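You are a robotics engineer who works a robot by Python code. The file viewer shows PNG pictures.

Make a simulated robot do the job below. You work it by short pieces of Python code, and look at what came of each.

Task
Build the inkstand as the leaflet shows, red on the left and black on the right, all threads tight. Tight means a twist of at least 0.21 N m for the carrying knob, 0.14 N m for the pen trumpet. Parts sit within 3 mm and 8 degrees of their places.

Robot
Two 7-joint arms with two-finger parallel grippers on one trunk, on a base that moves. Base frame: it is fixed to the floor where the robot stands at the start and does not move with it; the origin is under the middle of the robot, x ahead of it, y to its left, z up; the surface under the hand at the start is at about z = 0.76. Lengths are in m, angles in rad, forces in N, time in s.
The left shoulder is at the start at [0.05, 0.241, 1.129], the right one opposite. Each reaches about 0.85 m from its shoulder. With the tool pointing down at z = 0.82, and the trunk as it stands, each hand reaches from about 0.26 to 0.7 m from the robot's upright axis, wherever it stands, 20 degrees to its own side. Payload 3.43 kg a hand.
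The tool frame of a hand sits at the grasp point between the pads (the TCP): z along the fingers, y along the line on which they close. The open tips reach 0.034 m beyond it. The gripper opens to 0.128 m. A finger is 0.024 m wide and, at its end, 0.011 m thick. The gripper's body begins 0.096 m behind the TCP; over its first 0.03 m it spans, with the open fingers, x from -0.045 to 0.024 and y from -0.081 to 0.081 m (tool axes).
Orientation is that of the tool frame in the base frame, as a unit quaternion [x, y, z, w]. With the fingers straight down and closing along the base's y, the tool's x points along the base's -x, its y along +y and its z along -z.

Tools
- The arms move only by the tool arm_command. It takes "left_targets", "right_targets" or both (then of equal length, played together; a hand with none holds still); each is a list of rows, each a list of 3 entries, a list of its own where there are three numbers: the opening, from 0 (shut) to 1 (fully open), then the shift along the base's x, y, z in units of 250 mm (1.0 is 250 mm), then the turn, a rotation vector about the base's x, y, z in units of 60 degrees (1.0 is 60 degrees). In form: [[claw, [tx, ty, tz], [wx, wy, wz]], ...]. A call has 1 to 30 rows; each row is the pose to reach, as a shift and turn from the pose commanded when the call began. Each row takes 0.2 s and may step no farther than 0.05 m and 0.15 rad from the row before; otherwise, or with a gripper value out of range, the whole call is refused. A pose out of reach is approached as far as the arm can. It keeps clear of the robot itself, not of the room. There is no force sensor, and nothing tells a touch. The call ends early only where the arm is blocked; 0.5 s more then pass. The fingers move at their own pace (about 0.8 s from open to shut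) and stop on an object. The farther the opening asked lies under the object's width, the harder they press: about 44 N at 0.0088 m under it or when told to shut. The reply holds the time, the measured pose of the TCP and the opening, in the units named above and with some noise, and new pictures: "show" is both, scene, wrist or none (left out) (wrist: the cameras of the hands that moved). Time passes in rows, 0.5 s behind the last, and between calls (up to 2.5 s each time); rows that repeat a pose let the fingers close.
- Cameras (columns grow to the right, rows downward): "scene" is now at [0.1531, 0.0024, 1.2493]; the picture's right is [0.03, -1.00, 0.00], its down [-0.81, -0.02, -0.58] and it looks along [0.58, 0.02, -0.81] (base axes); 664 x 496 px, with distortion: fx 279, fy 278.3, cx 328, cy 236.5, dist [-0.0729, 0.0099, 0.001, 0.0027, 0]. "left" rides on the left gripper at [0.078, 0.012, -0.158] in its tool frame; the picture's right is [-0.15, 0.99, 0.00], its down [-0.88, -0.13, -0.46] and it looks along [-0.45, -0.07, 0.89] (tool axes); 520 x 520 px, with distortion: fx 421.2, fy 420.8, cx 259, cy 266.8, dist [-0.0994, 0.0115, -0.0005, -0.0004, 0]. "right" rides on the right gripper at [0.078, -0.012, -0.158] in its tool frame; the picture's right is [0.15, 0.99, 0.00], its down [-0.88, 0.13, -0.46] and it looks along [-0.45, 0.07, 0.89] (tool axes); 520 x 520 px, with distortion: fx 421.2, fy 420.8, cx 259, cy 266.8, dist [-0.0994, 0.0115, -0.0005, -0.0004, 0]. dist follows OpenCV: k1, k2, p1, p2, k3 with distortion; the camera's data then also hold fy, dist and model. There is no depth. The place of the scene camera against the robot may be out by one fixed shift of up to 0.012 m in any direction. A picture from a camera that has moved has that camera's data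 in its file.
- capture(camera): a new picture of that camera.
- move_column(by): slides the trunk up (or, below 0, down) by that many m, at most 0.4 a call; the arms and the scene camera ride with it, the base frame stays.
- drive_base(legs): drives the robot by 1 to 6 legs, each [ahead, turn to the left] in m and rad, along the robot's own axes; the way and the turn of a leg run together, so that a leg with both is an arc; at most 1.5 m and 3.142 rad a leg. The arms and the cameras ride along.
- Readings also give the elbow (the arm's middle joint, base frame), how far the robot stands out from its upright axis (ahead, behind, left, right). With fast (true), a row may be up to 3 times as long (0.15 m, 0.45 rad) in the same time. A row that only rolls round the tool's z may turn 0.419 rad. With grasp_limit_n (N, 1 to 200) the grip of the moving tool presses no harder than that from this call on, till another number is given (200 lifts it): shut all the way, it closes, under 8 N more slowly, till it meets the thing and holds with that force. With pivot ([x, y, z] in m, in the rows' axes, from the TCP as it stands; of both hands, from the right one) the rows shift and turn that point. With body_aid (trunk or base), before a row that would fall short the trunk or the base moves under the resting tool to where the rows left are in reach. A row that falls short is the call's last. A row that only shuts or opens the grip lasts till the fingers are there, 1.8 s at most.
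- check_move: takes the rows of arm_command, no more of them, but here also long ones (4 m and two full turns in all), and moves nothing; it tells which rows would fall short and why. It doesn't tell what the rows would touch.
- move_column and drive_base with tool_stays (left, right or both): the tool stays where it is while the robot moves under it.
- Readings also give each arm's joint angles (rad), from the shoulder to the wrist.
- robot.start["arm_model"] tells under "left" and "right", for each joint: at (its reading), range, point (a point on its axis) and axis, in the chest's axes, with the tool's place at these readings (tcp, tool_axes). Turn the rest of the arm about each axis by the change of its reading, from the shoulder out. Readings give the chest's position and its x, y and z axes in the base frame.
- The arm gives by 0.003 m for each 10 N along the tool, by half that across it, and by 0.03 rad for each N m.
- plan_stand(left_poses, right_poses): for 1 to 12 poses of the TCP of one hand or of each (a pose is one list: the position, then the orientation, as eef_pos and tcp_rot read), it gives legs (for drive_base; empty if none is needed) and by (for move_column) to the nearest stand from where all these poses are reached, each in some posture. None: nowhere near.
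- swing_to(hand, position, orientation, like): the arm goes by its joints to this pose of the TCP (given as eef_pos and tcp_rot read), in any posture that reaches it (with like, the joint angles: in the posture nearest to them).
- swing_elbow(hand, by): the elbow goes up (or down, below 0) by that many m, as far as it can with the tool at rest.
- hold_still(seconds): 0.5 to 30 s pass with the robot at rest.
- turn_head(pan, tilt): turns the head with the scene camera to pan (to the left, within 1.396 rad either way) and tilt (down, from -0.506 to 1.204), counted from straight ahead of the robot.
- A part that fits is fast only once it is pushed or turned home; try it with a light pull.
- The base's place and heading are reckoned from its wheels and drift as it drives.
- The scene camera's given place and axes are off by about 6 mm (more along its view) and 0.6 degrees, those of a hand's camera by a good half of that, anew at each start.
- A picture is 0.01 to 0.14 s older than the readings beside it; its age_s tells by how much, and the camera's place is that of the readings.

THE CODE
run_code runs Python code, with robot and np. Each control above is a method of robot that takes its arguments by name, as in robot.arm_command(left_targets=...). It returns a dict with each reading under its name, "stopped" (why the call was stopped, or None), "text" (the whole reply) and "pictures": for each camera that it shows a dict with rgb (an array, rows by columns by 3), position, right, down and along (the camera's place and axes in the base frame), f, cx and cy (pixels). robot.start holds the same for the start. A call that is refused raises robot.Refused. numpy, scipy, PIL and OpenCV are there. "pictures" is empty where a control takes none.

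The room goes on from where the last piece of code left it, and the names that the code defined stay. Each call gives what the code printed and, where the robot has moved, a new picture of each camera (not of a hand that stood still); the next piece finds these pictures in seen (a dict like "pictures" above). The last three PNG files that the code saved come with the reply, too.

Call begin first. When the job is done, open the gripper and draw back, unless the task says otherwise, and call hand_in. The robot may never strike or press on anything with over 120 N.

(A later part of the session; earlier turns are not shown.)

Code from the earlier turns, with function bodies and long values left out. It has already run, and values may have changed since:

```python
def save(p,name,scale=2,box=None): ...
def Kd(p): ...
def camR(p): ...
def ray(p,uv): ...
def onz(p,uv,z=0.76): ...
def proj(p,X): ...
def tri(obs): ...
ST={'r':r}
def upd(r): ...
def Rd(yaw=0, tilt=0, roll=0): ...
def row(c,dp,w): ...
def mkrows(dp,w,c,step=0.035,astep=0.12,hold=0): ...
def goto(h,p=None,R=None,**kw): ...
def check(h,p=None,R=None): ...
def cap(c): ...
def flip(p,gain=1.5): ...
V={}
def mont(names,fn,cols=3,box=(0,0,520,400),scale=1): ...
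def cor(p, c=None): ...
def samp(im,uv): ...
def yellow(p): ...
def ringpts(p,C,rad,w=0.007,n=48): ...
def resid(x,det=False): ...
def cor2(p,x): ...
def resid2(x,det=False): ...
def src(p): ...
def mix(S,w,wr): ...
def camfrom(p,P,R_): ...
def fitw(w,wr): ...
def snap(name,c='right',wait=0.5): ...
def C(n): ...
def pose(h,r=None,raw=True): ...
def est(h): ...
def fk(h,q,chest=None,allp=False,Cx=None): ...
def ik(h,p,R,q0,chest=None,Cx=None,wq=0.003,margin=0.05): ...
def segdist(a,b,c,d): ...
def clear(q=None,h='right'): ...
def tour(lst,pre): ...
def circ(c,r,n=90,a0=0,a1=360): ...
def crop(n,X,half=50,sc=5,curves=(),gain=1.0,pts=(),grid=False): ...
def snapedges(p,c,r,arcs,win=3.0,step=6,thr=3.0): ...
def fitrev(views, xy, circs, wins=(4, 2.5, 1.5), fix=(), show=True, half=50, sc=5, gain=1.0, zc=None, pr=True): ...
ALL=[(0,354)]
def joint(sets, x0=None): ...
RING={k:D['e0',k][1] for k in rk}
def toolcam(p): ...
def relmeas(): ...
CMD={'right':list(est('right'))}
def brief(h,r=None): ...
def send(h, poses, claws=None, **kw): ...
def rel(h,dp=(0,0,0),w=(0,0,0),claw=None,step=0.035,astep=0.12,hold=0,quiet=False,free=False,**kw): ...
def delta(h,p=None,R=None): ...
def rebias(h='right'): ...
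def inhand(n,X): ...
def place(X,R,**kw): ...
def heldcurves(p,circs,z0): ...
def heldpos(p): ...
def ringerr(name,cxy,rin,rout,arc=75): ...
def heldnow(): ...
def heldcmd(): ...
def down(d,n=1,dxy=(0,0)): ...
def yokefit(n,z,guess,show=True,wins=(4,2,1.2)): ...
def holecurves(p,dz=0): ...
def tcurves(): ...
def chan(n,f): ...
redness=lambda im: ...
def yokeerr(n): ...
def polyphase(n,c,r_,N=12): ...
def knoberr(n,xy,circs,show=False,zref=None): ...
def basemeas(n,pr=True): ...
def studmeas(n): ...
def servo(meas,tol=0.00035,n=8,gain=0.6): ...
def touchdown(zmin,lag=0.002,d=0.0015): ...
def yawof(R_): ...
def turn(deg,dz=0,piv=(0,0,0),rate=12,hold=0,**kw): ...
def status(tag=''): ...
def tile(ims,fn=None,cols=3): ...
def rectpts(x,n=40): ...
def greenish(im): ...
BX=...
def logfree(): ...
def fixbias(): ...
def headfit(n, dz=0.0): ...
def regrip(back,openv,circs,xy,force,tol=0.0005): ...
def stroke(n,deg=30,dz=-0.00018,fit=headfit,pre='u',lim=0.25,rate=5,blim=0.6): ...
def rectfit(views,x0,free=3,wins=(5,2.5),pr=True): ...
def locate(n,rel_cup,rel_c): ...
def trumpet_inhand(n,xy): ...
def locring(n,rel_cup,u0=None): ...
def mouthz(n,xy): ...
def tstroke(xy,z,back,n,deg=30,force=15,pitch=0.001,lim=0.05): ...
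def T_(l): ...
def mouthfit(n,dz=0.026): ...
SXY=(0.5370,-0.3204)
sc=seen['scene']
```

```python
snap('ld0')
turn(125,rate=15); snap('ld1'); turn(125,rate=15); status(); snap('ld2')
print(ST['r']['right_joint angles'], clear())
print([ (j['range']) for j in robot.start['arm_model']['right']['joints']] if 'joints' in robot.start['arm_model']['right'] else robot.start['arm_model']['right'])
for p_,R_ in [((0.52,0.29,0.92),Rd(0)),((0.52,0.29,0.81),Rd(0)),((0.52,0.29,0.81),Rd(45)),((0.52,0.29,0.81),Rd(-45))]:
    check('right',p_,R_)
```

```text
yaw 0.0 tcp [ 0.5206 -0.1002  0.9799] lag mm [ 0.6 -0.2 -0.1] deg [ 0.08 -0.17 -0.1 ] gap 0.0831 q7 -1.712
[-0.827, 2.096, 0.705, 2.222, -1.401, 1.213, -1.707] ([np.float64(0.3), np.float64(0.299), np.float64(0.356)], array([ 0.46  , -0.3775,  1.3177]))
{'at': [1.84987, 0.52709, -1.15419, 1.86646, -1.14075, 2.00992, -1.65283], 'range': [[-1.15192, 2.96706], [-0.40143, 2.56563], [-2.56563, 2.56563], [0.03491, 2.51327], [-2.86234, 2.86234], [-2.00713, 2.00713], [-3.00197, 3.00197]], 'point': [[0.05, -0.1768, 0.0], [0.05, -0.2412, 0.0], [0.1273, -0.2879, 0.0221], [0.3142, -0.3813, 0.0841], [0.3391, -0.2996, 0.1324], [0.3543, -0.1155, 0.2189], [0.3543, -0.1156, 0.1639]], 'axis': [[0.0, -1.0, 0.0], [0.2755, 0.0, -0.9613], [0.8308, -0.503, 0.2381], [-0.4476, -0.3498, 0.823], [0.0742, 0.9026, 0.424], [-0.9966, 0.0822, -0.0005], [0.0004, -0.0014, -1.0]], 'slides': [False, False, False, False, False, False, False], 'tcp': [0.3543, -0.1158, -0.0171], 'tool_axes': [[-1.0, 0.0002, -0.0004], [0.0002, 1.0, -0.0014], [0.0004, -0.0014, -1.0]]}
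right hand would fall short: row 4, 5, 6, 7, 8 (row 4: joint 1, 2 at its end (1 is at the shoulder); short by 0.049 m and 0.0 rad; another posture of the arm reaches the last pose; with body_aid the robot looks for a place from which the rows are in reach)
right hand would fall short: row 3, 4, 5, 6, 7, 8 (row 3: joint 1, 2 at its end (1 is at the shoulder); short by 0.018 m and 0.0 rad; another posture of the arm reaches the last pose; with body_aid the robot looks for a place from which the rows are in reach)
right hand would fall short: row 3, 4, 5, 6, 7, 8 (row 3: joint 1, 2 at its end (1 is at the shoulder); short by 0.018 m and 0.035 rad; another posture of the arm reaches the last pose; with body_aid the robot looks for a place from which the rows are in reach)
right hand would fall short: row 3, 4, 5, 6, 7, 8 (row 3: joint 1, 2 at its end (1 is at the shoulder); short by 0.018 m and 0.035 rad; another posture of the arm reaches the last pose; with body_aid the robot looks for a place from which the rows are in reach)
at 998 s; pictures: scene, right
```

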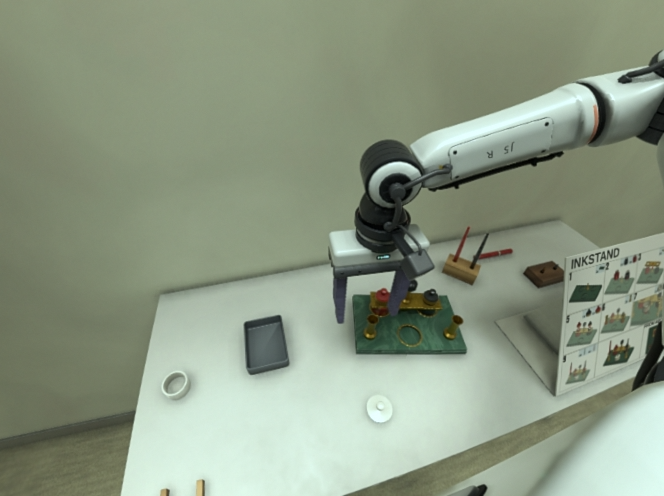

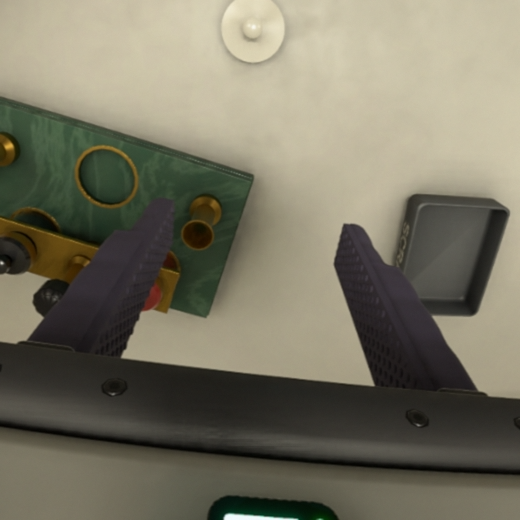

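```python
r=upd(robot.swing_elbow(hand='right',by=-0.1)); print(r['stopped'],r['right_joint angles'],clear()); status()
for p_,R_ in [((0.52,0.29,0.92),Rd(0)),((0.52,0.29,0.81),Rd(0)),((0.52,0.29,0.81),Rd(45)),((0.52,0.29,0.81),Rd(-45))]:
    check('right',p_,R_)
```

```text
None [-1.164, 1.976, 1.114, 2.222, -1.497, 1.412, -1.682] ([np.float64(0.242), np.float64(0.242), np.float64(0.356)], array([ 0.4642, -0.3928,  1.2614]))
 yaw 0.0 tcp [ 0.5199 -0.1003  0.9797] lag mm [-0.1 -0.3 -0.3] deg [ 0.02 -0.22 -0.34] gap 0.0831 q7 -1.682
right hand would fall short: row 4, 5, 6, 7, 8 (row 4: joint 1, 2 at its end (1 is at the shoulder); short by 0.049 m and 0.0 rad; another posture of the arm reaches the last pose; with body_aid the robot looks for a place from which the rows are in reach)
right hand would fall short: row 3, 4, 5, 6, 7, 8 (row 3: joint 1, 2 at its end (1 is at the shoulder); short by 0.018 m and 0.0 rad; another posture of the arm reaches the last pose; with body_aid the robot looks for a place from which the rows are in reach)
right hand would fall short: row 3, 4, 5, 6, 7, 8 (row 3: joint 1, 2 at its end (1 is at the shoulder); short by 0.018 m and 0.035 rad; another posture of the arm reaches the last pose; with body_aid the robot looks for a place from which the rows are in reach)
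right hand would fall short: row 3, 4, 5, 6, 7, 8 (row 3: joint 1, 2 at its end (1 is at the shoulder); short by 0.018 m and 0.035 rad; another posture of the arm reaches the last pose; with body_aid the robot looks for a place from which the rows are in reach)
at 999 s; pictures: scene
```

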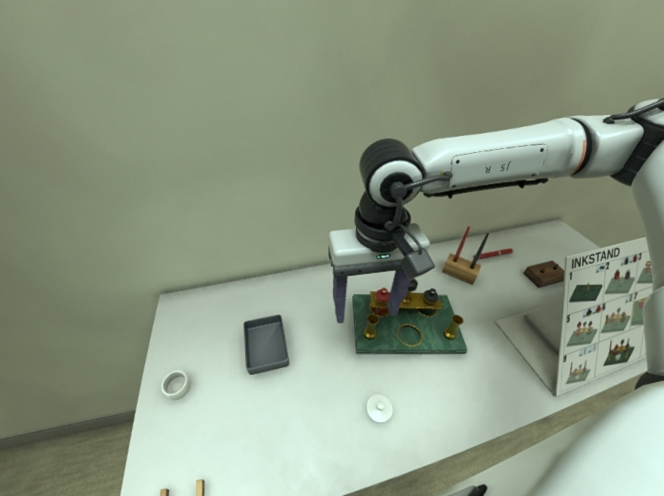

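```python
q0=np.array(ST['r']['right_joint angles'])
q1=q0.copy(); q1[0]+=np.pi; q1[1]=np.pi-q0[1]; q1[2]-=np.pi
for t in np.linspace(0,1,11):
    q=q0+(q1-q0)*t; P,Rm,pts,ax=fk('right',q,allp=True)
    print('%.1f'%t,P,np.round(np.array(Rm.as_matrix() if hasattr(Rm,'as_matrix') else Rm)[:,2],2),clear(q))
print({k:np.round(V[k]['q'],2).tolist() for k in list(V)[:60:6] if 'q' in V[k]})
```

```text
0.0 [ 0.5195 -0.1004  0.9798] [ 0.  0. -1.] ([np.float64(0.242), np.float64(0.242), np.float64(0.356)], array([ 0.4642, -0.3928,  1.2614]))
0.1 [ 0.5381 -0.1476  0.9891] [ 0.04 -0.04 -1.  ] ([np.float64(0.258), np.float64(0.257), np.float64(0.312)], array([ 0.4353, -0.419 ,  1.2783]))
0.2 [ 0.5438 -0.1825  0.9921] [ 0.05 -0.04 -1.  ] ([np.float64(0.264), np.float64(0.255), np.float64(0.278)], array([ 0.407 , -0.4426,  1.2775]))
0.3 [ 0.5406 -0.1992  0.9873] [ 0.03  0.01 -1.  ] ([np.float64(0.258), np.float64(0.242), np.float64(0.26)], array([ 0.3854, -0.4602,  1.2623]))
0.4 [ 0.5334 -0.1961  0.9776] [-0.    0.08 -1.  ] ([np.float64(0.242), np.float64(0.223), np.float64(0.257)], array([ 0.375 , -0.4693,  1.2385]))
0.5 [ 0.5251 -0.1761  0.968 ] [-0.04  0.15 -0.99] ([np.float64(0.219), np.float64(0.204), np.float64(0.269)], array([ 0.3775, -0.469 ,  1.2135]))
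0.6 [ 0.5167 -0.1467  0.9623] [-0.07  0.2  -0.98] ([np.float64(0.196), np.float64(0.188), np.float64(0.29)], array([ 0.3916, -0.46  ,  1.1947]))
0.7 [ 0.5093 -0.1169  0.9616] [-0.1   0.22 -0.97] ([np.float64(0.179), np.float64(0.178), np.float64(0.317)], array([ 0.4134, -0.4445,  1.1881]))
0.8 [ 0.5049 -0.0955  0.9644] [-0.1   0.18 -0.98] ([np.float64(0.18), np.float64(0.18), np.float64(0.343)], array([ 0.4371, -0.4257,  1.1972]))
0.9 [ 0.5073 -0.0888  0.97  ] [-0.07  0.11 -0.99] ([np.float64(0.203), np.float64(0.203), np.float64(0.359)], array([ 0.4561, -0.4072,  1.2226]))
1.0 [ 0.5197 -0.1003  0.9798] [ 0.  0. -1.] ([np.float64(0.242), np.float64(0.242), np.float64(0.356)], array([ 0.4643, -0.3926,  1.2613]))
{'a1': [1.77, 0.55, -1.56, 1.11, -1.47, 1.75, -2.56], 'b5': [1.62, 0.63, -1.52, 1.29, -1.56, 1.66, 0.66], 'c1': [1.41, 0.77, -1.72, 1.95, -2.31, 1.36, -1.57], 'e0': [1.4, 1.44, -1.53, 1.87, -1.63, 1.44, -2.09], 'f1': [1.51, 0.73, -1.58, 2.07, -1.57, 1.7, 0.39], 'g0': [1.46, 0.64, -1.67, 1.4, -1.89, 1.31, -1.87], 'h2': [1.36, 1.12, -1.75, 1.37, -1.77, 0.98, -2.43], 'i2': [1.4, 1.43, -1.53, 1.76, -1.55, 1.5, -2.2], 'k5': [1.4, -0.11, -1.54, 1.64, -1.73, 1.63, 0.51], 'n0': [1.18, 0.97, -1.23, 2.25, -1.73, 1.73, -0.77]}
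at 999 s; pictures: none, as the robot has not moved
```

```python
rel('right',(0,0.03,0.03),quiet=True)
r=upd(robot.swing_to(hand='right',position=[0.52,-0.03,1.01],orientation=list(Rd(0).as_quat()),like=[1.85,1.1,-1.95,2.2,-1.5,1.45,-1.7]))
print(r['stopped'],r['text'][:200],r['right_joint angles'],clear())
CMD['right']=list(est('right')); status()
for p_,R_ in [((0.52,0.29,0.92),Rd(0)),((0.52,0.29,0.81),Rd(0)),((0.52,0.29,0.81),Rd(45)),((0.52,0.29,0.81),Rd(-45))]:
    check('right',p_,R_)
```

```text
None time: 1005.6
left_eef_pos: [0.1918, 0.5145, 1.0794]
left_tcp_rot: [-0.385, 0.923, 0.0, 0.0]
left_finger_gap: 0.128
left_joint angles: [2.47, 1.58, -2.098, 2.098, -1.381, 1.894, -2.238]
left_elbow: [-0 [1.873, 0.934, -1.805, 2.101, -1.41, 1.489, -1.564] ([np.float64(0.268), np.float64(0.268), np.float64(0.426)], array([ 0.5024, -0.3307,  1.2674]))
 yaw 0.0 tcp [ 0.5196 -0.031   1.0106] lag mm [0. 0. 0.] deg [0. 0. 0.] gap 0.0831 q7 -1.564
every row is in reach
every row is in reach
every row is in reach
every row is in reach
at 1006 s; pictures: scene, right
```

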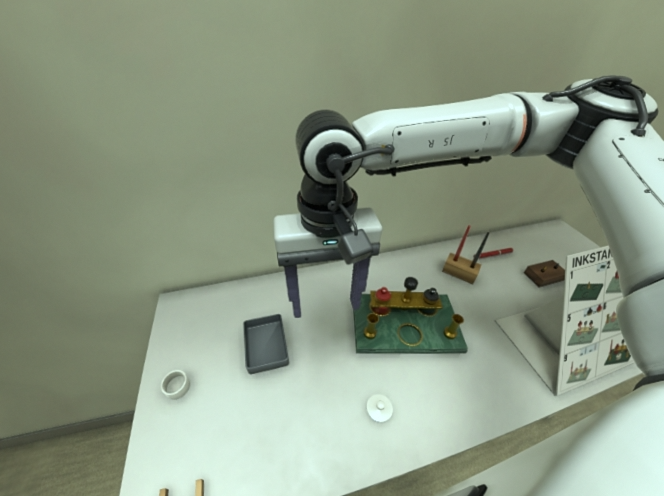

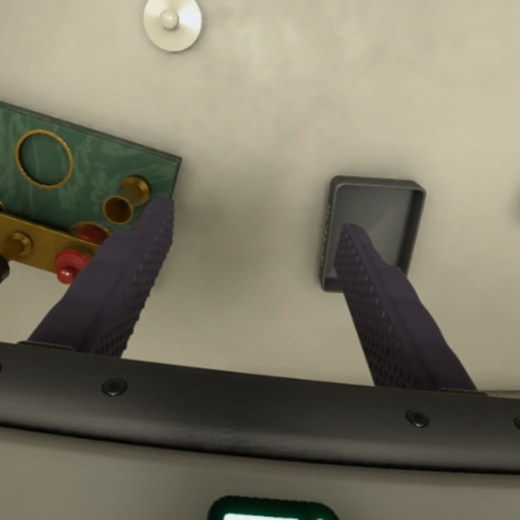

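```python
vs=tour([((0.52,0.28,0.92),Rd(0)),((0.51,0.25,0.86),Rd(40,15)),((0.47,0.27,0.85),Rd(20,30)),((0.52,0.29,0.86),Rd(-30))],'cu')
mont(vs,'m.png',cols=2)
```

```text
r t 1008.1 [0.52   0.278  0.9198] ypr 0.1 -0.3 -0.1 err mm [-0.  -2.  -0.2] deg [-0.12  0.25  0.11] gap 0.0831 q [1.564, -0.126, -1.784, 0.942, -1.447, 1.398, -1.648] 
   clear ([np.float64(0.41), np.float64(0.475), np.float64(0.735)], array([ 0.4786, -0.0148,  1.2062]))
r t 1010.2 [0.5079 0.2502 0.8607] ypr 39.7 15.3 0.1 err mm [-2.1  0.2  0.7] deg [ 0.23 -0.17 -0.28] gap 0.0831 q [1.555, 0.059, -1.955, 1.44, -1.806, 1.084, -1.904] 
   clear ([np.float64(0.391), np.float64(0.427), np.float64(0.67)], array([ 0.5081, -0.0649,  1.2001]))
r t 1012.0 [0.4705 0.2721 0.8491] ypr 19.8 30.1 -0.0 err mm [ 0.5  2.1 -0.9] deg [ 0.   -0.11 -0.24] gap 0.0831 q [1.527, -0.154, -2.053, 1.489, -2.124, 1.248, -1.175] 
   clear ([np.float64(0.41), np.float64(0.476), np.float64(0.702)], array([ 0.4755, -0.0086,  1.1907]))
r t 1015.0 [0.5212 0.291  0.8577] ypr -29.9 0.1 0.0 err mm [ 1.2  1.  -2.3] deg [-0.03 -0.07  0.12] gap 0.0831 q [1.388, -0.208, -1.721, 0.763, -1.616, 1.365, -1.192] 
   clear ([np.float64(0.411), np.float64(0.478), np.float64(0.748)], array([0.4592, 0.004 , 1.156 ]))
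at 1016 s; pictures: scene, right, m.png
```

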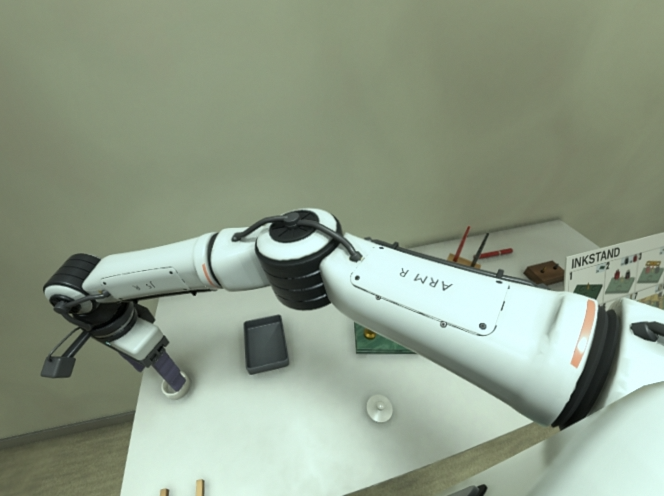

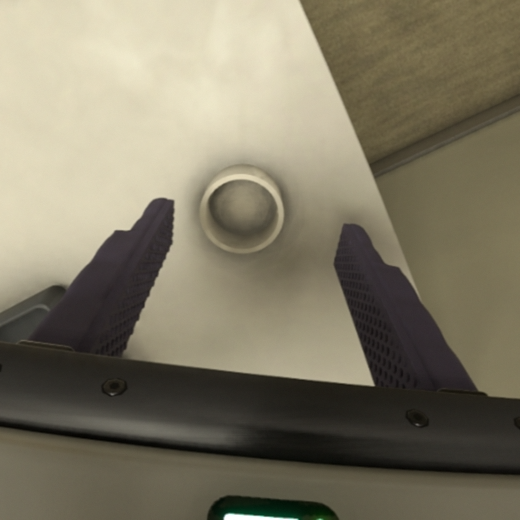

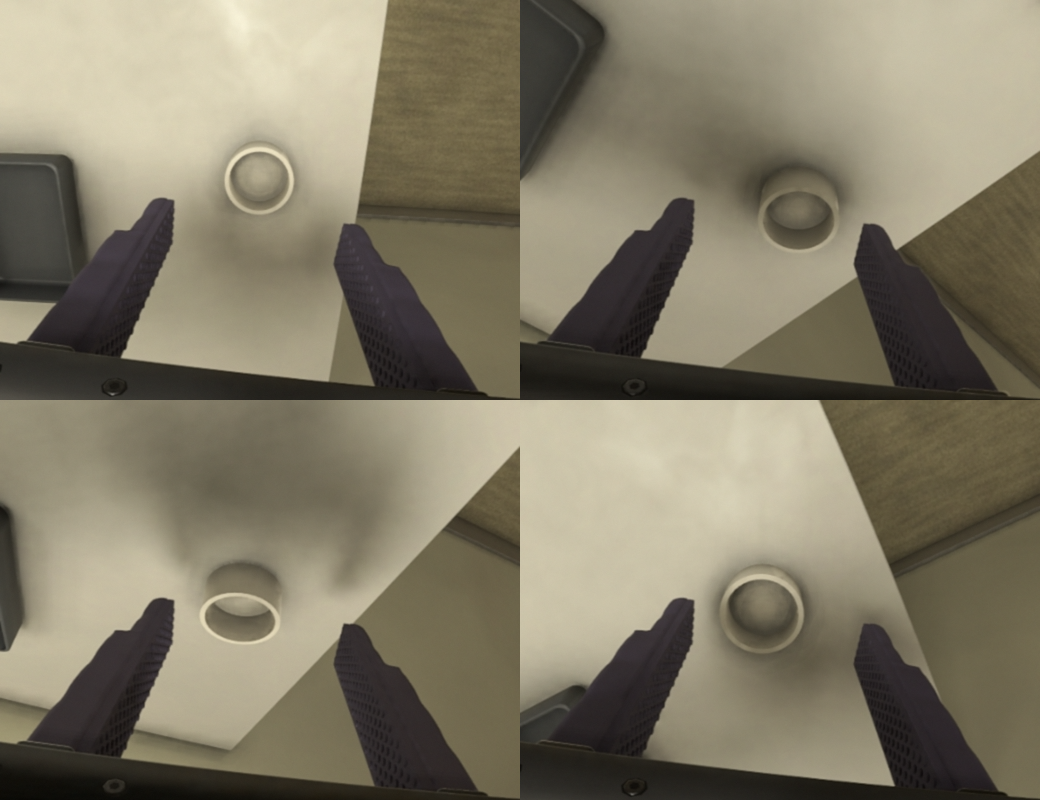

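```python
X=T_([('cu0',(259.5,180.5)),('cu1',(798.5-520,221)),('cu2',(240,618-400)),('cu3',(762-520,613-400))]); print(X)
X=X[0] if isinstance(X,tuple) else X
x,ims=fitrev(vs,X[:2],[(X[2],0.025,ALL),(X[2],0.0215,ALL)],wins=(2.5,2,1.2),half=55,sc=5)
x2,ims2=fitrev(vs,x[:2],[(x[2],x[3],ALL),(x[4],x[5],ALL),(0.7605,0.0245,[(-50,50)])],fix=('z2',),wins=(2,1.2),half=55,sc=5)
tile(ims2,cols=2)
```

```text
[0.5217 0.2809 0.7841] [array([0.6, 0.3]), array([0.3, 0.1]), array([-0.5, -0.3]), array([-0.5,  0. ])]
[0.5217 0.2809 0.7841]
xy [0.522  0.2803] z,r [[0.7853, 0.025], [0.7855, 0.0218]] mad px 0.40 n 454
xy [0.522  0.2803] z,r [[0.7853, 0.025], [0.7856, 0.0218], [0.7605, 0.0251]] mad px 0.43 n 519
at 1016 s; pictures: t033.png
```

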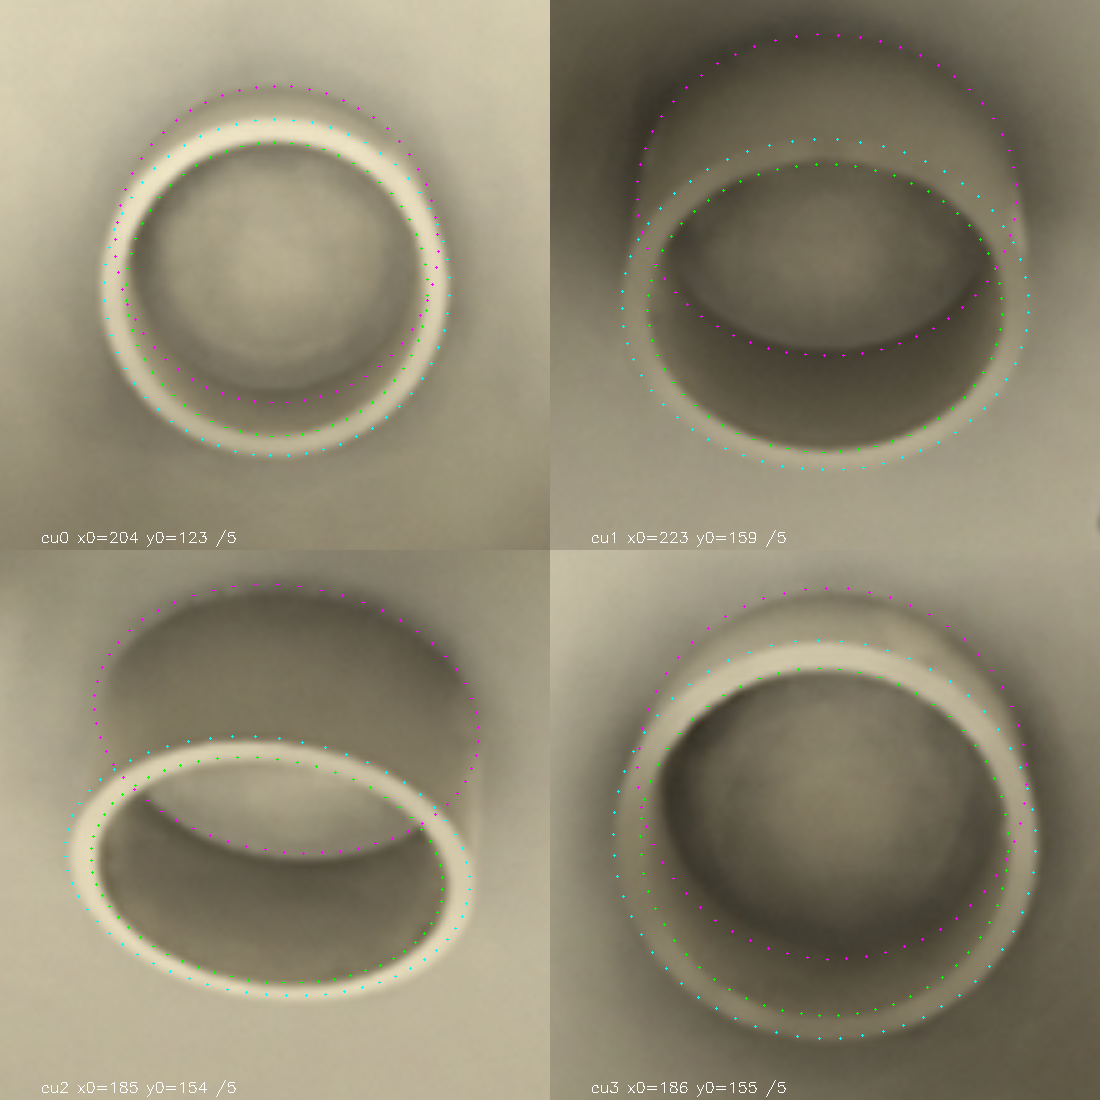

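```python
CUP=np.array([0.522,0.2803]); CC=[(0.7853,0.025,ALL),(0.7855,0.0218,ALL)]
goto('right',(CUP[0],CUP[1],0.83),Rd(0),claw=0.55)
servo(lambda n:knoberr(n,CUP,CC)[:2],tol=0.0005,n=5)
rel('right',(0,0,-0.024),step=0.008)
servo(lambda n:knoberr(n,CUP,CC)[:2],tol=0.0005,n=5)
snap('cu_pre'); status()
```

```text
r t 1017.0 [0.5243 0.2805 0.8289] ypr -0.3 0.1 0.1 err mm [ 2.3  0.2 -1.1] deg [ 0.07 -0.05 -0.27] gap 0.0701 q [1.342, -0.183, -1.751, 0.77, -1.632, 1.314, -1.716] 
  held [0.5232 0.2809 0.7853] target [0.5218 0.2807] err mm [-1.36 -0.15]
  held [0.5224 0.2812 0.7853] target [0.5223 0.2809] err mm [-0.03 -0.36]
r t 1019.7 [0.5214 0.2811 0.8054] ypr -0.1 0.0 0.1 err mm [ 0.2  0.9 -0.6] deg [ 0.05 -0.03 -0.14] gap 0.0701 q [1.297, -0.211, -1.768, 0.709, -1.646, 1.279, -1.742] 
  held [0.5217 0.2809 0.7853] target [0.5215 0.2809] err mm [-0.23 -0.09]
 yaw 0.0 tcp [0.5217 0.2811 0.8053] lag mm [ 0.5  0.9 -0.7] deg [ 0.08 -0.08 -0.18] gap 0.0701 q7 -1.742
at 1021 s; pictures: scene, right
```

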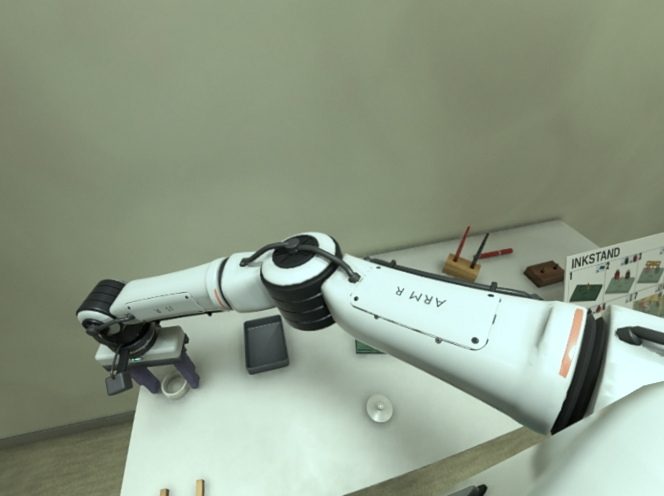

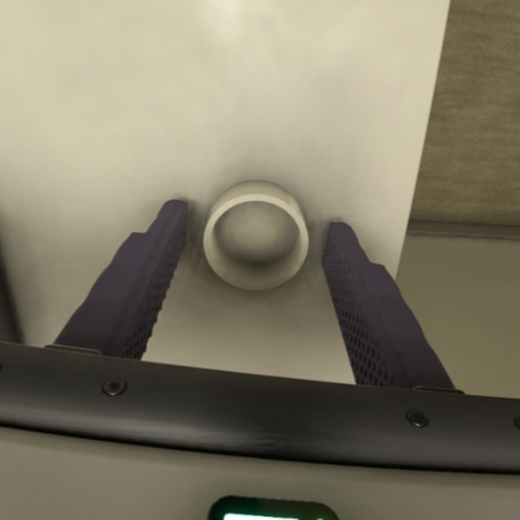

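```python
rel('right',claw=0.0,hold=3,grasp_limit_n=15)
snap('cu_g'); x,ims=fitrev(['cu_g'],CUP,[(0.7853,0.025,[(-55,55),(125,235)]),(0.7855,0.0218,ALL)],fix=('z','r'),wins=(3,2,1.2),half=70,sc=4)
OFF,UP=inhand('cu_g',(x[0],x[1],0.760)); print('OFF',OFF,'UP',UP)
rel('right',(0,0,0.02),step=0.008,quiet=True); rel('right',(0,0,0.10),step=0.025)
snap('cu_l'); 
ims.append(crop('cu_l',heldpos(V['cu_l'])+[0,0,0.025],70,4,heldcurves(V['cu_l'],[(0.7853,0.025),(0.7855,0.0218),(0.7605,0.025)],0.760)))
tile(ims)
```

```text
r t 1023.2 [0.5217 0.2811 0.8053] ypr -0.2 0.1 0.1 err mm [ 0.5  0.9 -0.7] deg [ 0.08 -0.08 -0.18] gap 0.0492 q [1.297, -0.211, -1.768, 0.709, -1.646, 1.278, -1.742] 
xy [0.5216 0.2811] z,r [[0.7853, 0.025], [0.7855, 0.0218]] mad px 0.18 n 75
OFF [0.0003 0.0001 0.0453] UP [-0.0014  0.0015 -1.    ]
r t 1026.6 [0.5227 0.2817 0.9266] ypr -0.2 0.1 0.1 err mm [1.5 1.5 0.6] deg [ 0.13 -0.11 -0.23] gap 0.0492 q [1.515, -0.122, -1.67, 0.932, -1.562, 1.461, -1.642]
at 1027 s; pictures: scene, right, t034.png
```

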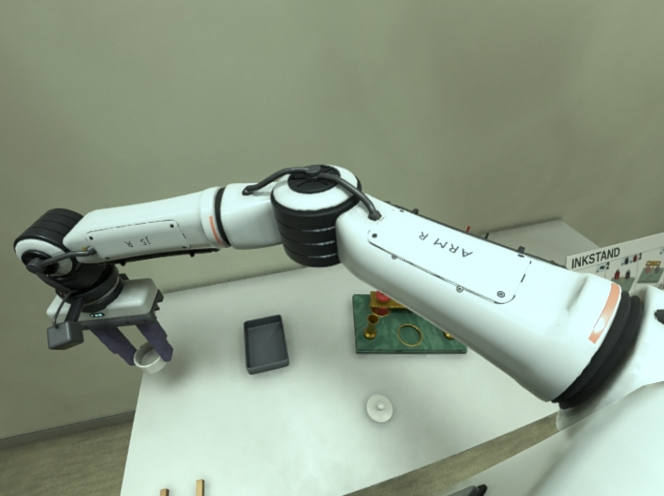

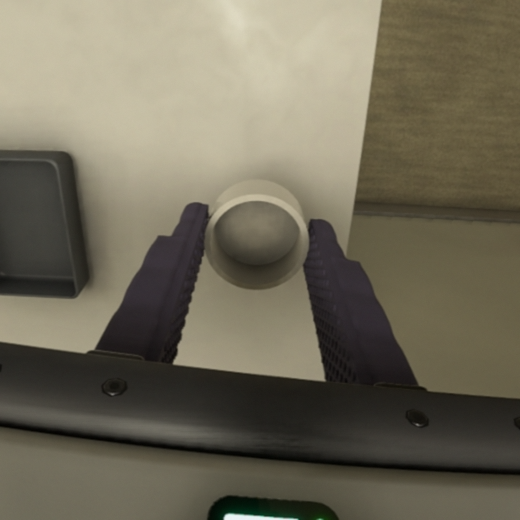

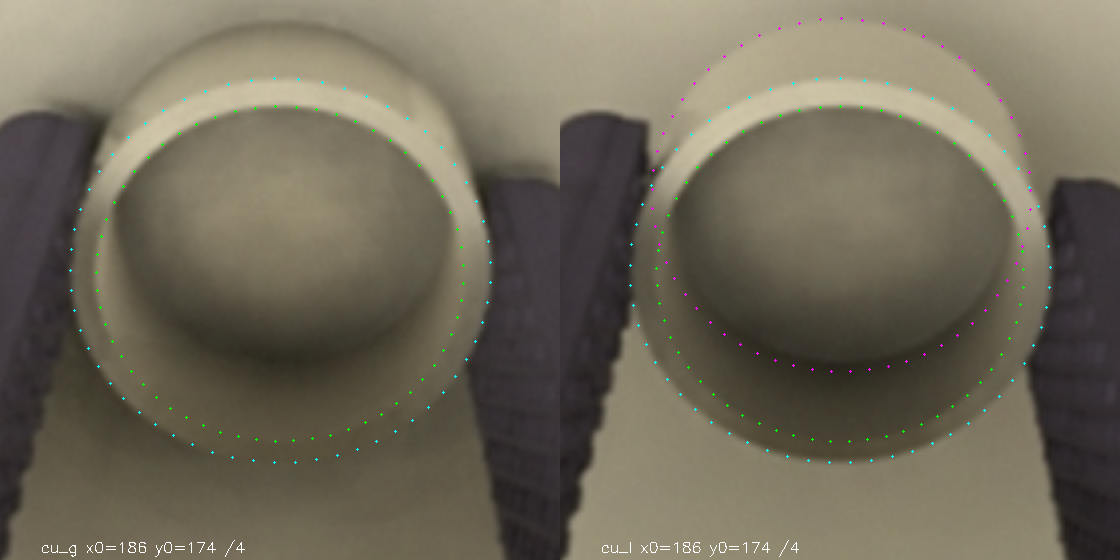

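```python
rel('right',(0,0,0.03),quiet=True)
cxy=np.array(RING['cup'])
place((cxy[0]-0.01,cxy[1],0.91),Rd(-10.4)); print(clear())
snap('cu_a'); print(locring('cu_a',np.zeros(2)))
place((cxy[0],cxy[1],0.80),Rd(-10.4),step=0.02); print(clear())
snap('cu_b'); print(ringerr('cu_b',cxy,0.0254,0.0283)); rectfit(['cu_b'],BX)
p=V['cu_b']
tile([crop('cu_a',(cxy[0],cxy[1],0.781),80,4,[circ((cxy[0],cxy[1],0.7812),0.0283,60)]),crop('cu_b',heldpos(p)+[0,0,0.005],80,4,heldcurves(p,[(0.7853,0.025),(0.7605,0.025)],0.760)+[circ((cxy[0],cxy[1],0.7812),0.0283,60)])])
```

```text
r t 1031.1 [ 0.5425 -0.2275  0.9539] ypr -10.0 0.2 0.0 err mm [-0.9  3.2 -1.4] deg [-0.03 -0.2   0.41] gap 0.0492 q [1.546, 1.602, -1.632, 2.187, -1.623, 1.499, -1.941] 
([np.float64(0.222), np.float64(0.199), np.float64(0.233)], array([ 0.3702, -0.4729,  1.2119]))
     ring [ 0.5533 -0.2303] outline [ 0.593  -0.2371] -10.51
(array([ 0.5421, -0.2277,  0.9088]), array([ 0.5533, -0.2303]))
r t 1033.3 [ 0.5538 -0.2289  0.8459] ypr -10.6 0.1 -0.2 err mm [0.4 1.7 0.5] deg [-0.18 -0.1  -0.17] gap 0.0492 q [1.325, 1.491, -1.773, 2.046, -1.808, 1.187, -1.915] 
([np.float64(0.196), np.float64(0.156), np.float64(0.235)], array([ 0.3975, -0.4568,  1.1986]))
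(array([ 0.5538, -0.2292,  0.8008]), array([ 0.5538, -0.2302]))
base c [ 0.5936 -0.237 ] ang -10.60  mad 0.12 n 58
at 1034 s; pictures: scene, right, t035.png
```

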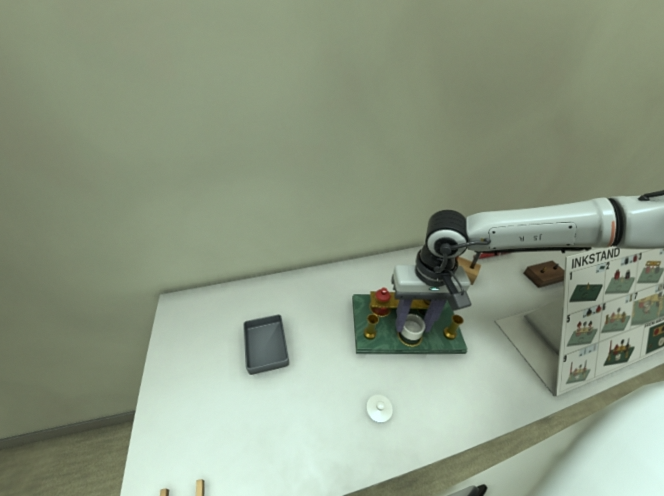

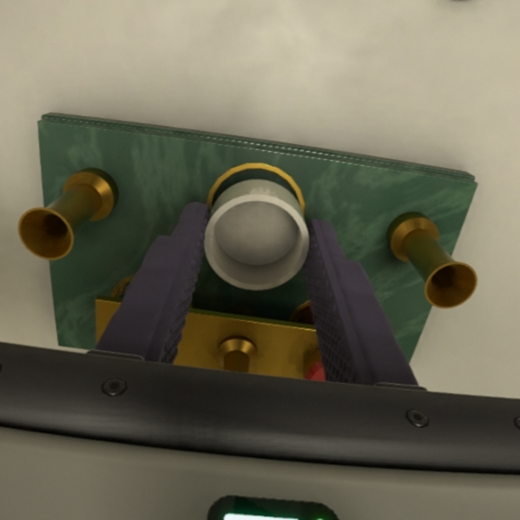

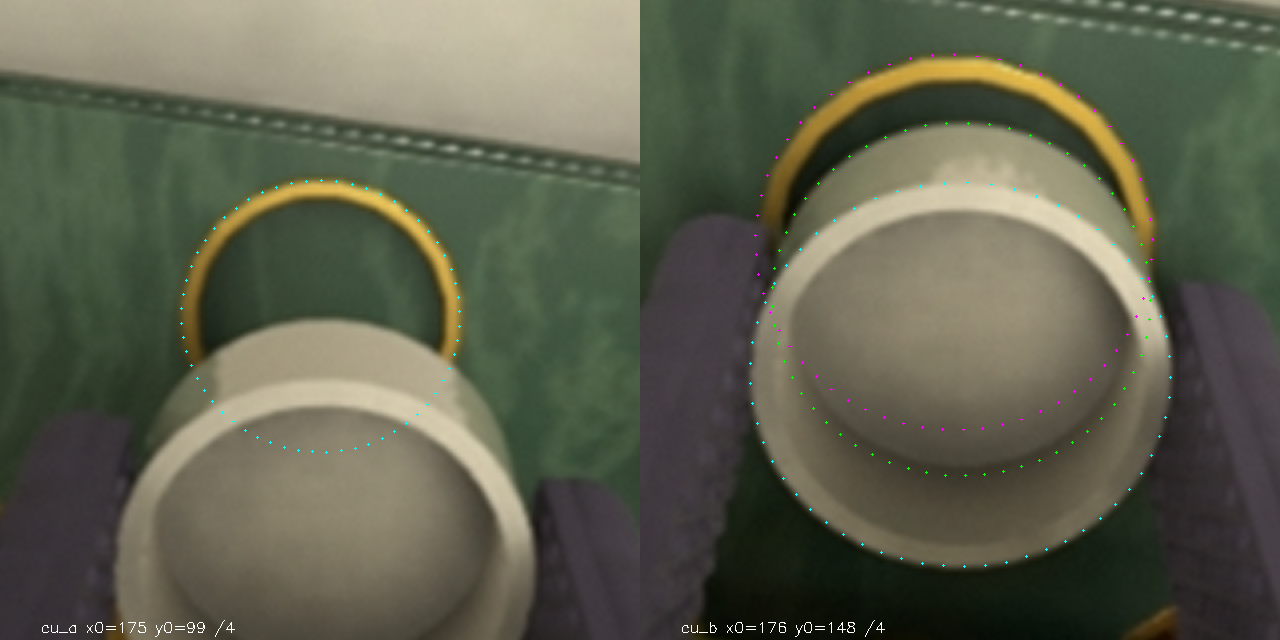

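```python
rel('right',(0,-0.0008,-0.0155),step=0.005)
servo(lambda n:ringerr(n,cxy,0.0254,0.0283,arc=65),tol=0.0003,n=7)
p=V['tmp']
tile([crop('tmp',heldpos(p)+[0,0,0.005],80,6,heldcurves(p,[(0.7853,0.025),(0.7605,0.025)],0.760)+[circ((cxy[0],cxy[1],0.7812),0.0283,60)])])
```

```text
r t 1034.8 [ 0.5537 -0.2299  0.8288] ypr -10.7 0.1 -0.2 err mm [ 0.3  1.6 -1. ] deg [-0.21 -0.08 -0.25] gap 0.0492 q [1.29, 1.47, -1.791, 2.019, -1.833, 1.14, -1.906] 
  held [ 0.554  -0.2297  0.7841] target [ 0.5541 -0.2302] err mm [ 0.16 -0.49]
  held [ 0.554  -0.2297  0.7841] target [ 0.5541 -0.2301] err mm [ 0.09 -0.42]
  held [ 0.5535 -0.2312  0.7837] target [ 0.5537 -0.2305] err mm [0.23 0.67]
  held [ 0.5534 -0.2296  0.783 ] target [ 0.5535 -0.2301] err mm [ 0.09 -0.5 ]
  held [ 0.5535 -0.2301  0.7833] target [ 0.5535 -0.2303] err mm [ 0.04 -0.18]
at 1039 s; pictures: scene, right, t036.png
```

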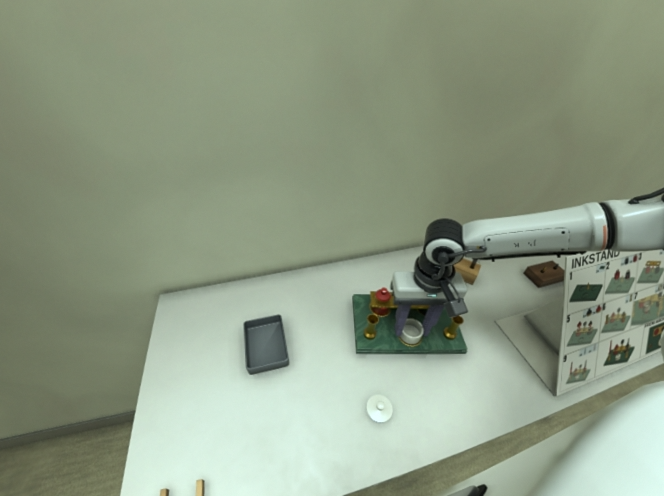

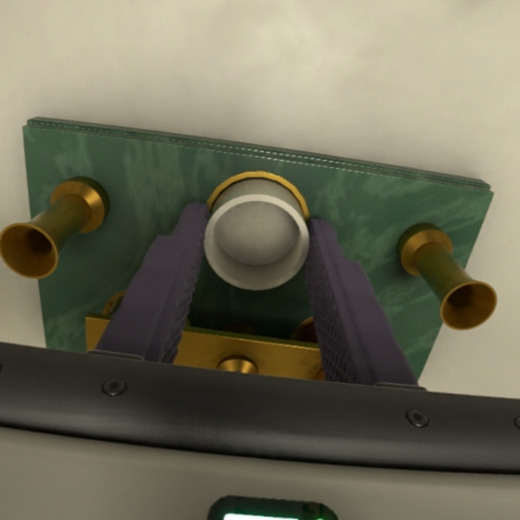

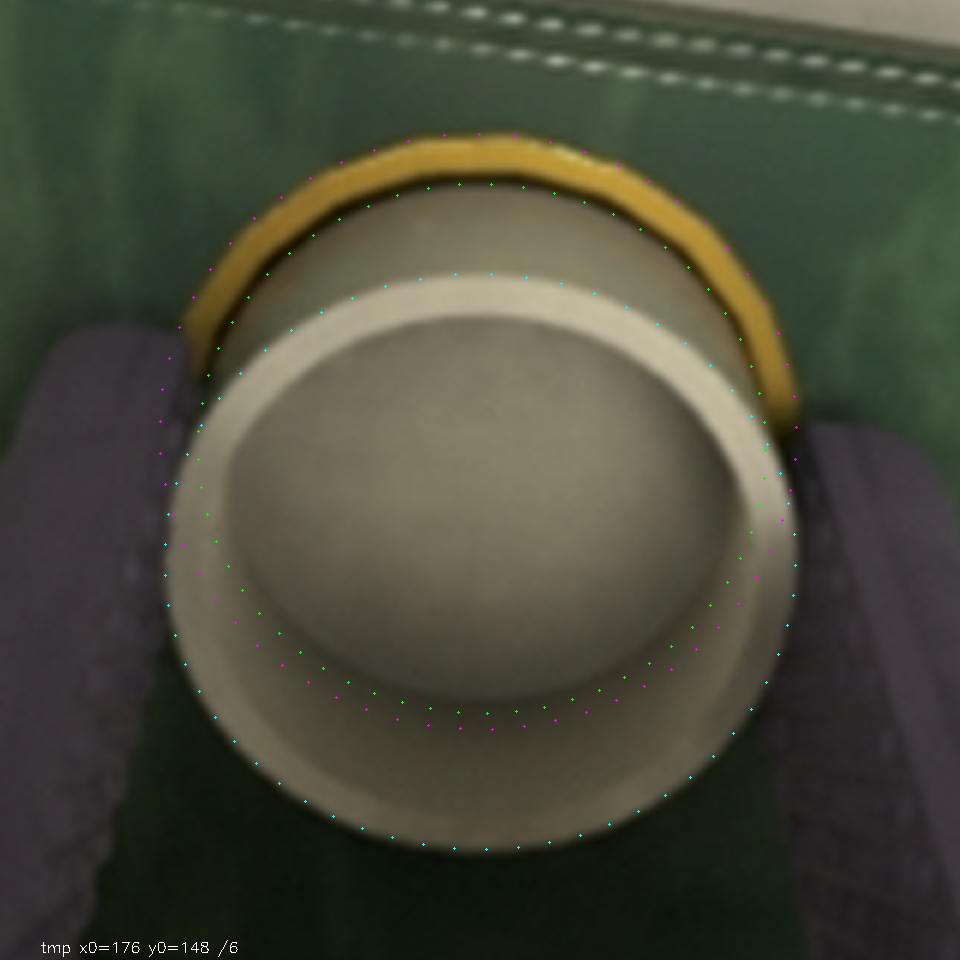

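```python
print(touchdown(0.771,lag=0.0012,d=0.0015))
snap('cu_d'); p=V['cu_d']
tile([crop('cu_d',heldpos(p)+[0,0,0.005],80,6,heldcurves(p,[(0.7853,0.025),(0.7605,0.025)],0.760)+[circ((cxy[0],cxy[1],0.7812),0.0283,60)])])
```

```text
held [ 0.5536 -0.2307  0.7823] cmd [ 0.5535 -0.2317  0.783 ] lag mm [ 0.   1.  -0.7] gap 0.0492
  held [ 0.5547 -0.2304  0.7799] cmd [ 0.5535 -0.2317  0.7815] lag mm [ 1.2  1.3 -1.6] gap 0.0492
  held [ 0.554  -0.2305  0.7789] cmd [ 0.5535 -0.2317  0.78  ] lag mm [ 0.5  1.2 -1.1] gap 0.0492
  held [ 0.5543 -0.2308  0.7778] cmd [ 0.5535 -0.2317  0.7785] lag mm [ 0.8  0.9 -0.7] gap 0.0492
  held [ 0.5538 -0.2305  0.7776] cmd [ 0.5535 -0.2317  0.777 ] lag mm [0.3 1.2 0.6] gap 0.0492
  held [ 0.5533 -0.2288  0.7751] cmd [ 0.5535 -0.2317  0.7755] lag mm [-0.3  2.9 -0.4] gap 0.0492
  held [ 0.5535 -0.2294  0.7746] cmd [ 0.5535 -0.2317  0.774 ] lag mm [-0.   2.3  0.6] gap 0.0492
  held [ 0.5542 -0.2291  0.7747] cmd [ 0.5535 -0.2317  0.7725] lag mm [0.7 2.6 2.2] gap 0.0492
True
at 1043 s; pictures: scene, right, t037.png
```

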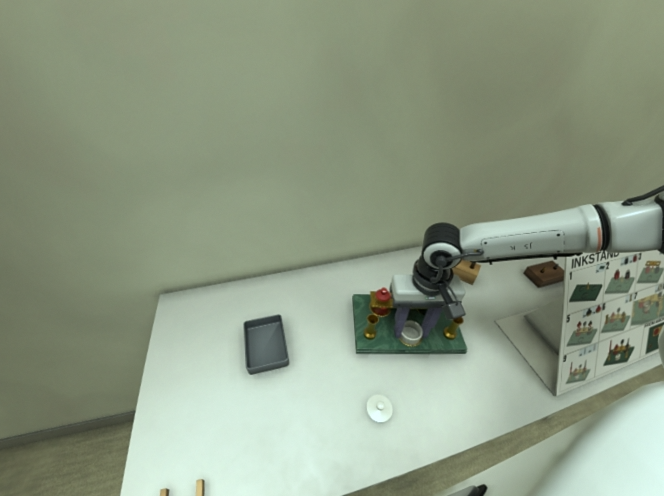

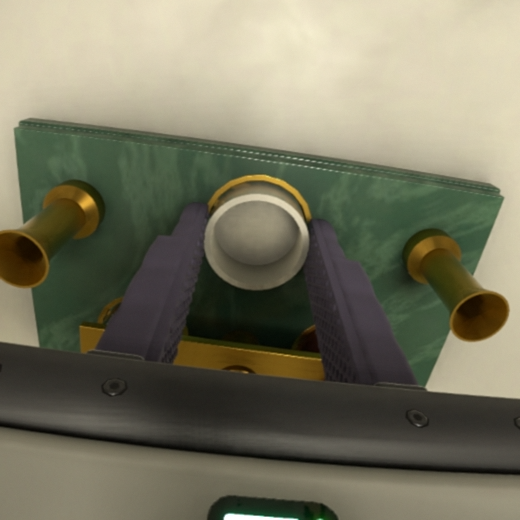

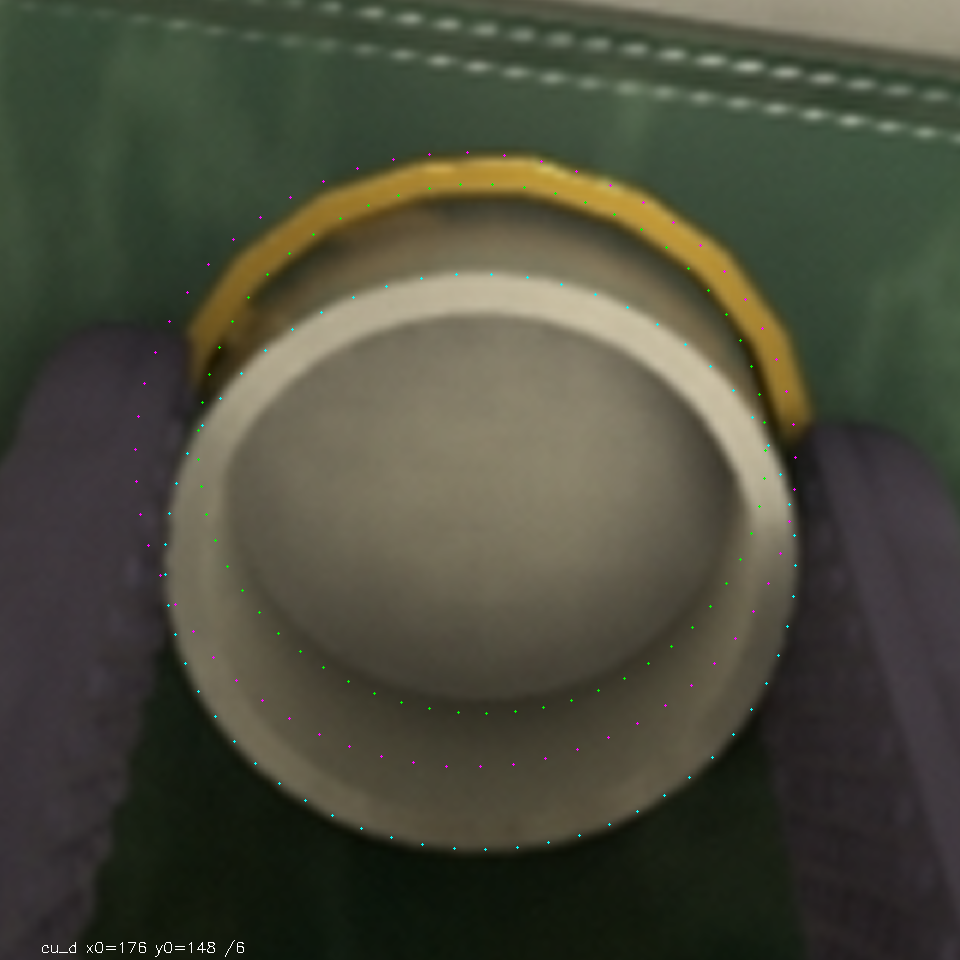

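```python
rel('right',(0,0.001,0.0012),quiet=True)
rel('right',claw=0.49,hold=4)
rel('right',(0,0,0.04),step=0.01,quiet=True); snap('cu_s0')
rel('right',(0,0,0.06),step=0.02); snap('cu_s1')
x,ims=fitrev(['cu_s0','cu_s1'],cxy,[(0.800,0.025,[(-60,60),(120,240)]),(0.800,0.0218,ALL)],fix=('r',),wins=(3,2,1.2),half=60,sc=4)
rectfit(['cu_s1'],BX)
tile(ims)
L=T_([('ld0',(366,197)),('ld2',(252,28))])
LX=onz(C('ld2'),(253,30),0.765); print(LX)
for yaw in (0,-10,30,60):
    check('right',(0.42,-0.118,0.81),Rd(yaw))
```

```text
r t 1044.6 [ 0.5545 -0.2289  0.8176] ypr -10.5 0.1 -0.2 err mm [ 0.7  2.  -1.4] deg [-0.23 -0.09 -0.15] gap 0.063 q [1.267, 1.449, -1.799, 1.995, -1.847, 1.112, -1.902] 
r t 1047.4 [ 0.5536 -0.2292  0.9194] ypr -10.6 0.1 -0.2 err mm [-0.2  1.7  0.4] deg [-0.2  -0.05 -0.16] gap 0.063 q [1.407, 1.566, -1.613, 2.124, -1.684, 1.398, -1.95] 
xy [ 0.5537 -0.2291] z,r [[0.8001, 0.025], [0.8, 0.0218]] mad px 0.33 n 204
base c [ 0.5927 -0.237 ] ang -10.11  mad 0.26 n 53
[ 0.4201 -0.1185  0.7851] [array([-0.4,  0.2]), array([-0.4, -0.3])]
[ 0.4207 -0.1177  0.765 ]
every row is in reach
every row is in reach
every row is in reach
every row is in reach
at 1048 s; pictures: scene, right, t038.png
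```

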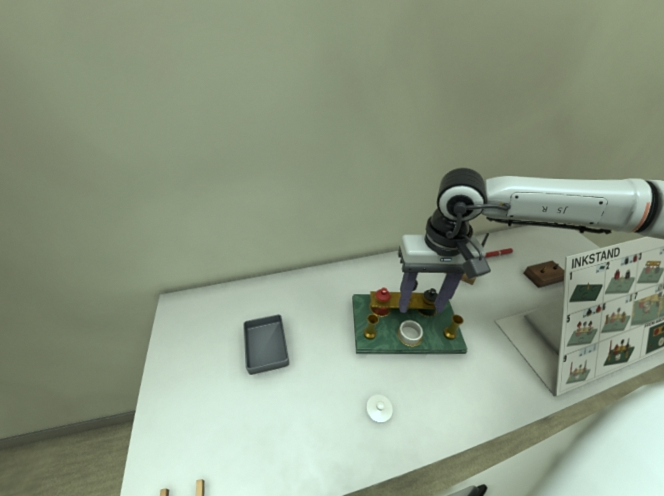

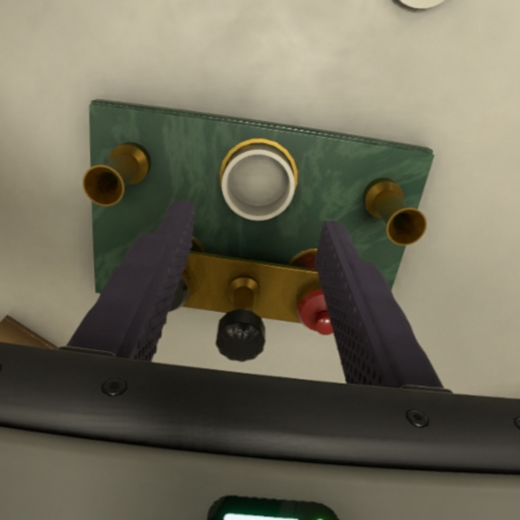

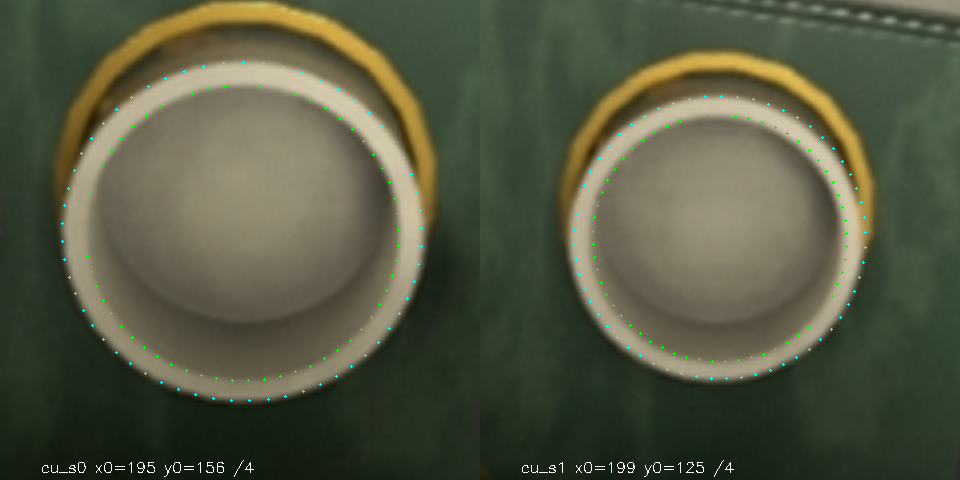

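```python
CUPS=x[:2].copy()
lst=[((0.45,-0.10,0.92),Rd(-30)),((0.42,-0.118,0.85),Rd(-50)),((0.42,-0.07,0.84),Rd(-90,35)),((0.42,-0.045,0.825),Rd(-90,52))]
for p_,R_ in lst[:3]: check('right',p_,R_)
vs=tour(lst[:3],'li')
check('right',*lst[3])
tile([crop(n,(0.4203,-0.118,0.772),60,4) for n in vs])
```

```text
every row is in reach
every row is in reach
every row is in reach
r t 1049.3 [ 0.4504 -0.0963  0.9183] ypr -30.2 0.1 -0.4 err mm [ 0.4  3.7 -1.7] deg [-0.4   0.15 -0.19] gap 0.063 q [1.337, 1.19, -1.576, 2.424, -1.792, 1.497, -0.932] 
   clear ([np.float64(0.168), np.float64(0.168), np.float64(0.364)], array([ 0.4649, -0.3937,  1.1823]))
r t 1050.9 [ 0.4215 -0.1153  0.8483] ypr -50.2 0.1 0.1 err mm [ 1.5  2.7 -1.7] deg [-0.02 -0.15 -0.21] gap 0.063 q [1.208, 1.218, -1.777, 2.447, -2.086, 1.332, -0.52] 
   clear ([np.float64(0.151), np.float64(0.151), np.float64(0.349)], array([ 0.4537, -0.4029,  1.165 ]))
r t 1053.3 [ 0.4202 -0.0682  0.8395] ypr -90.2 35.4 -0.1 err mm [ 0.2  1.8 -0.5] deg [-0.37  0.05 -0.22] gap 0.063 q [1.29, 0.476, -1.892, 1.946, -1.724, 1.822, 0.44] 
   clear ([np.float64(0.281), np.float64(0.281), np.float64(0.403)], array([ 0.5262, -0.1956,  1.1309]))
every row is in reach
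at 1054 s; pictures: scene, right, t039.png
```

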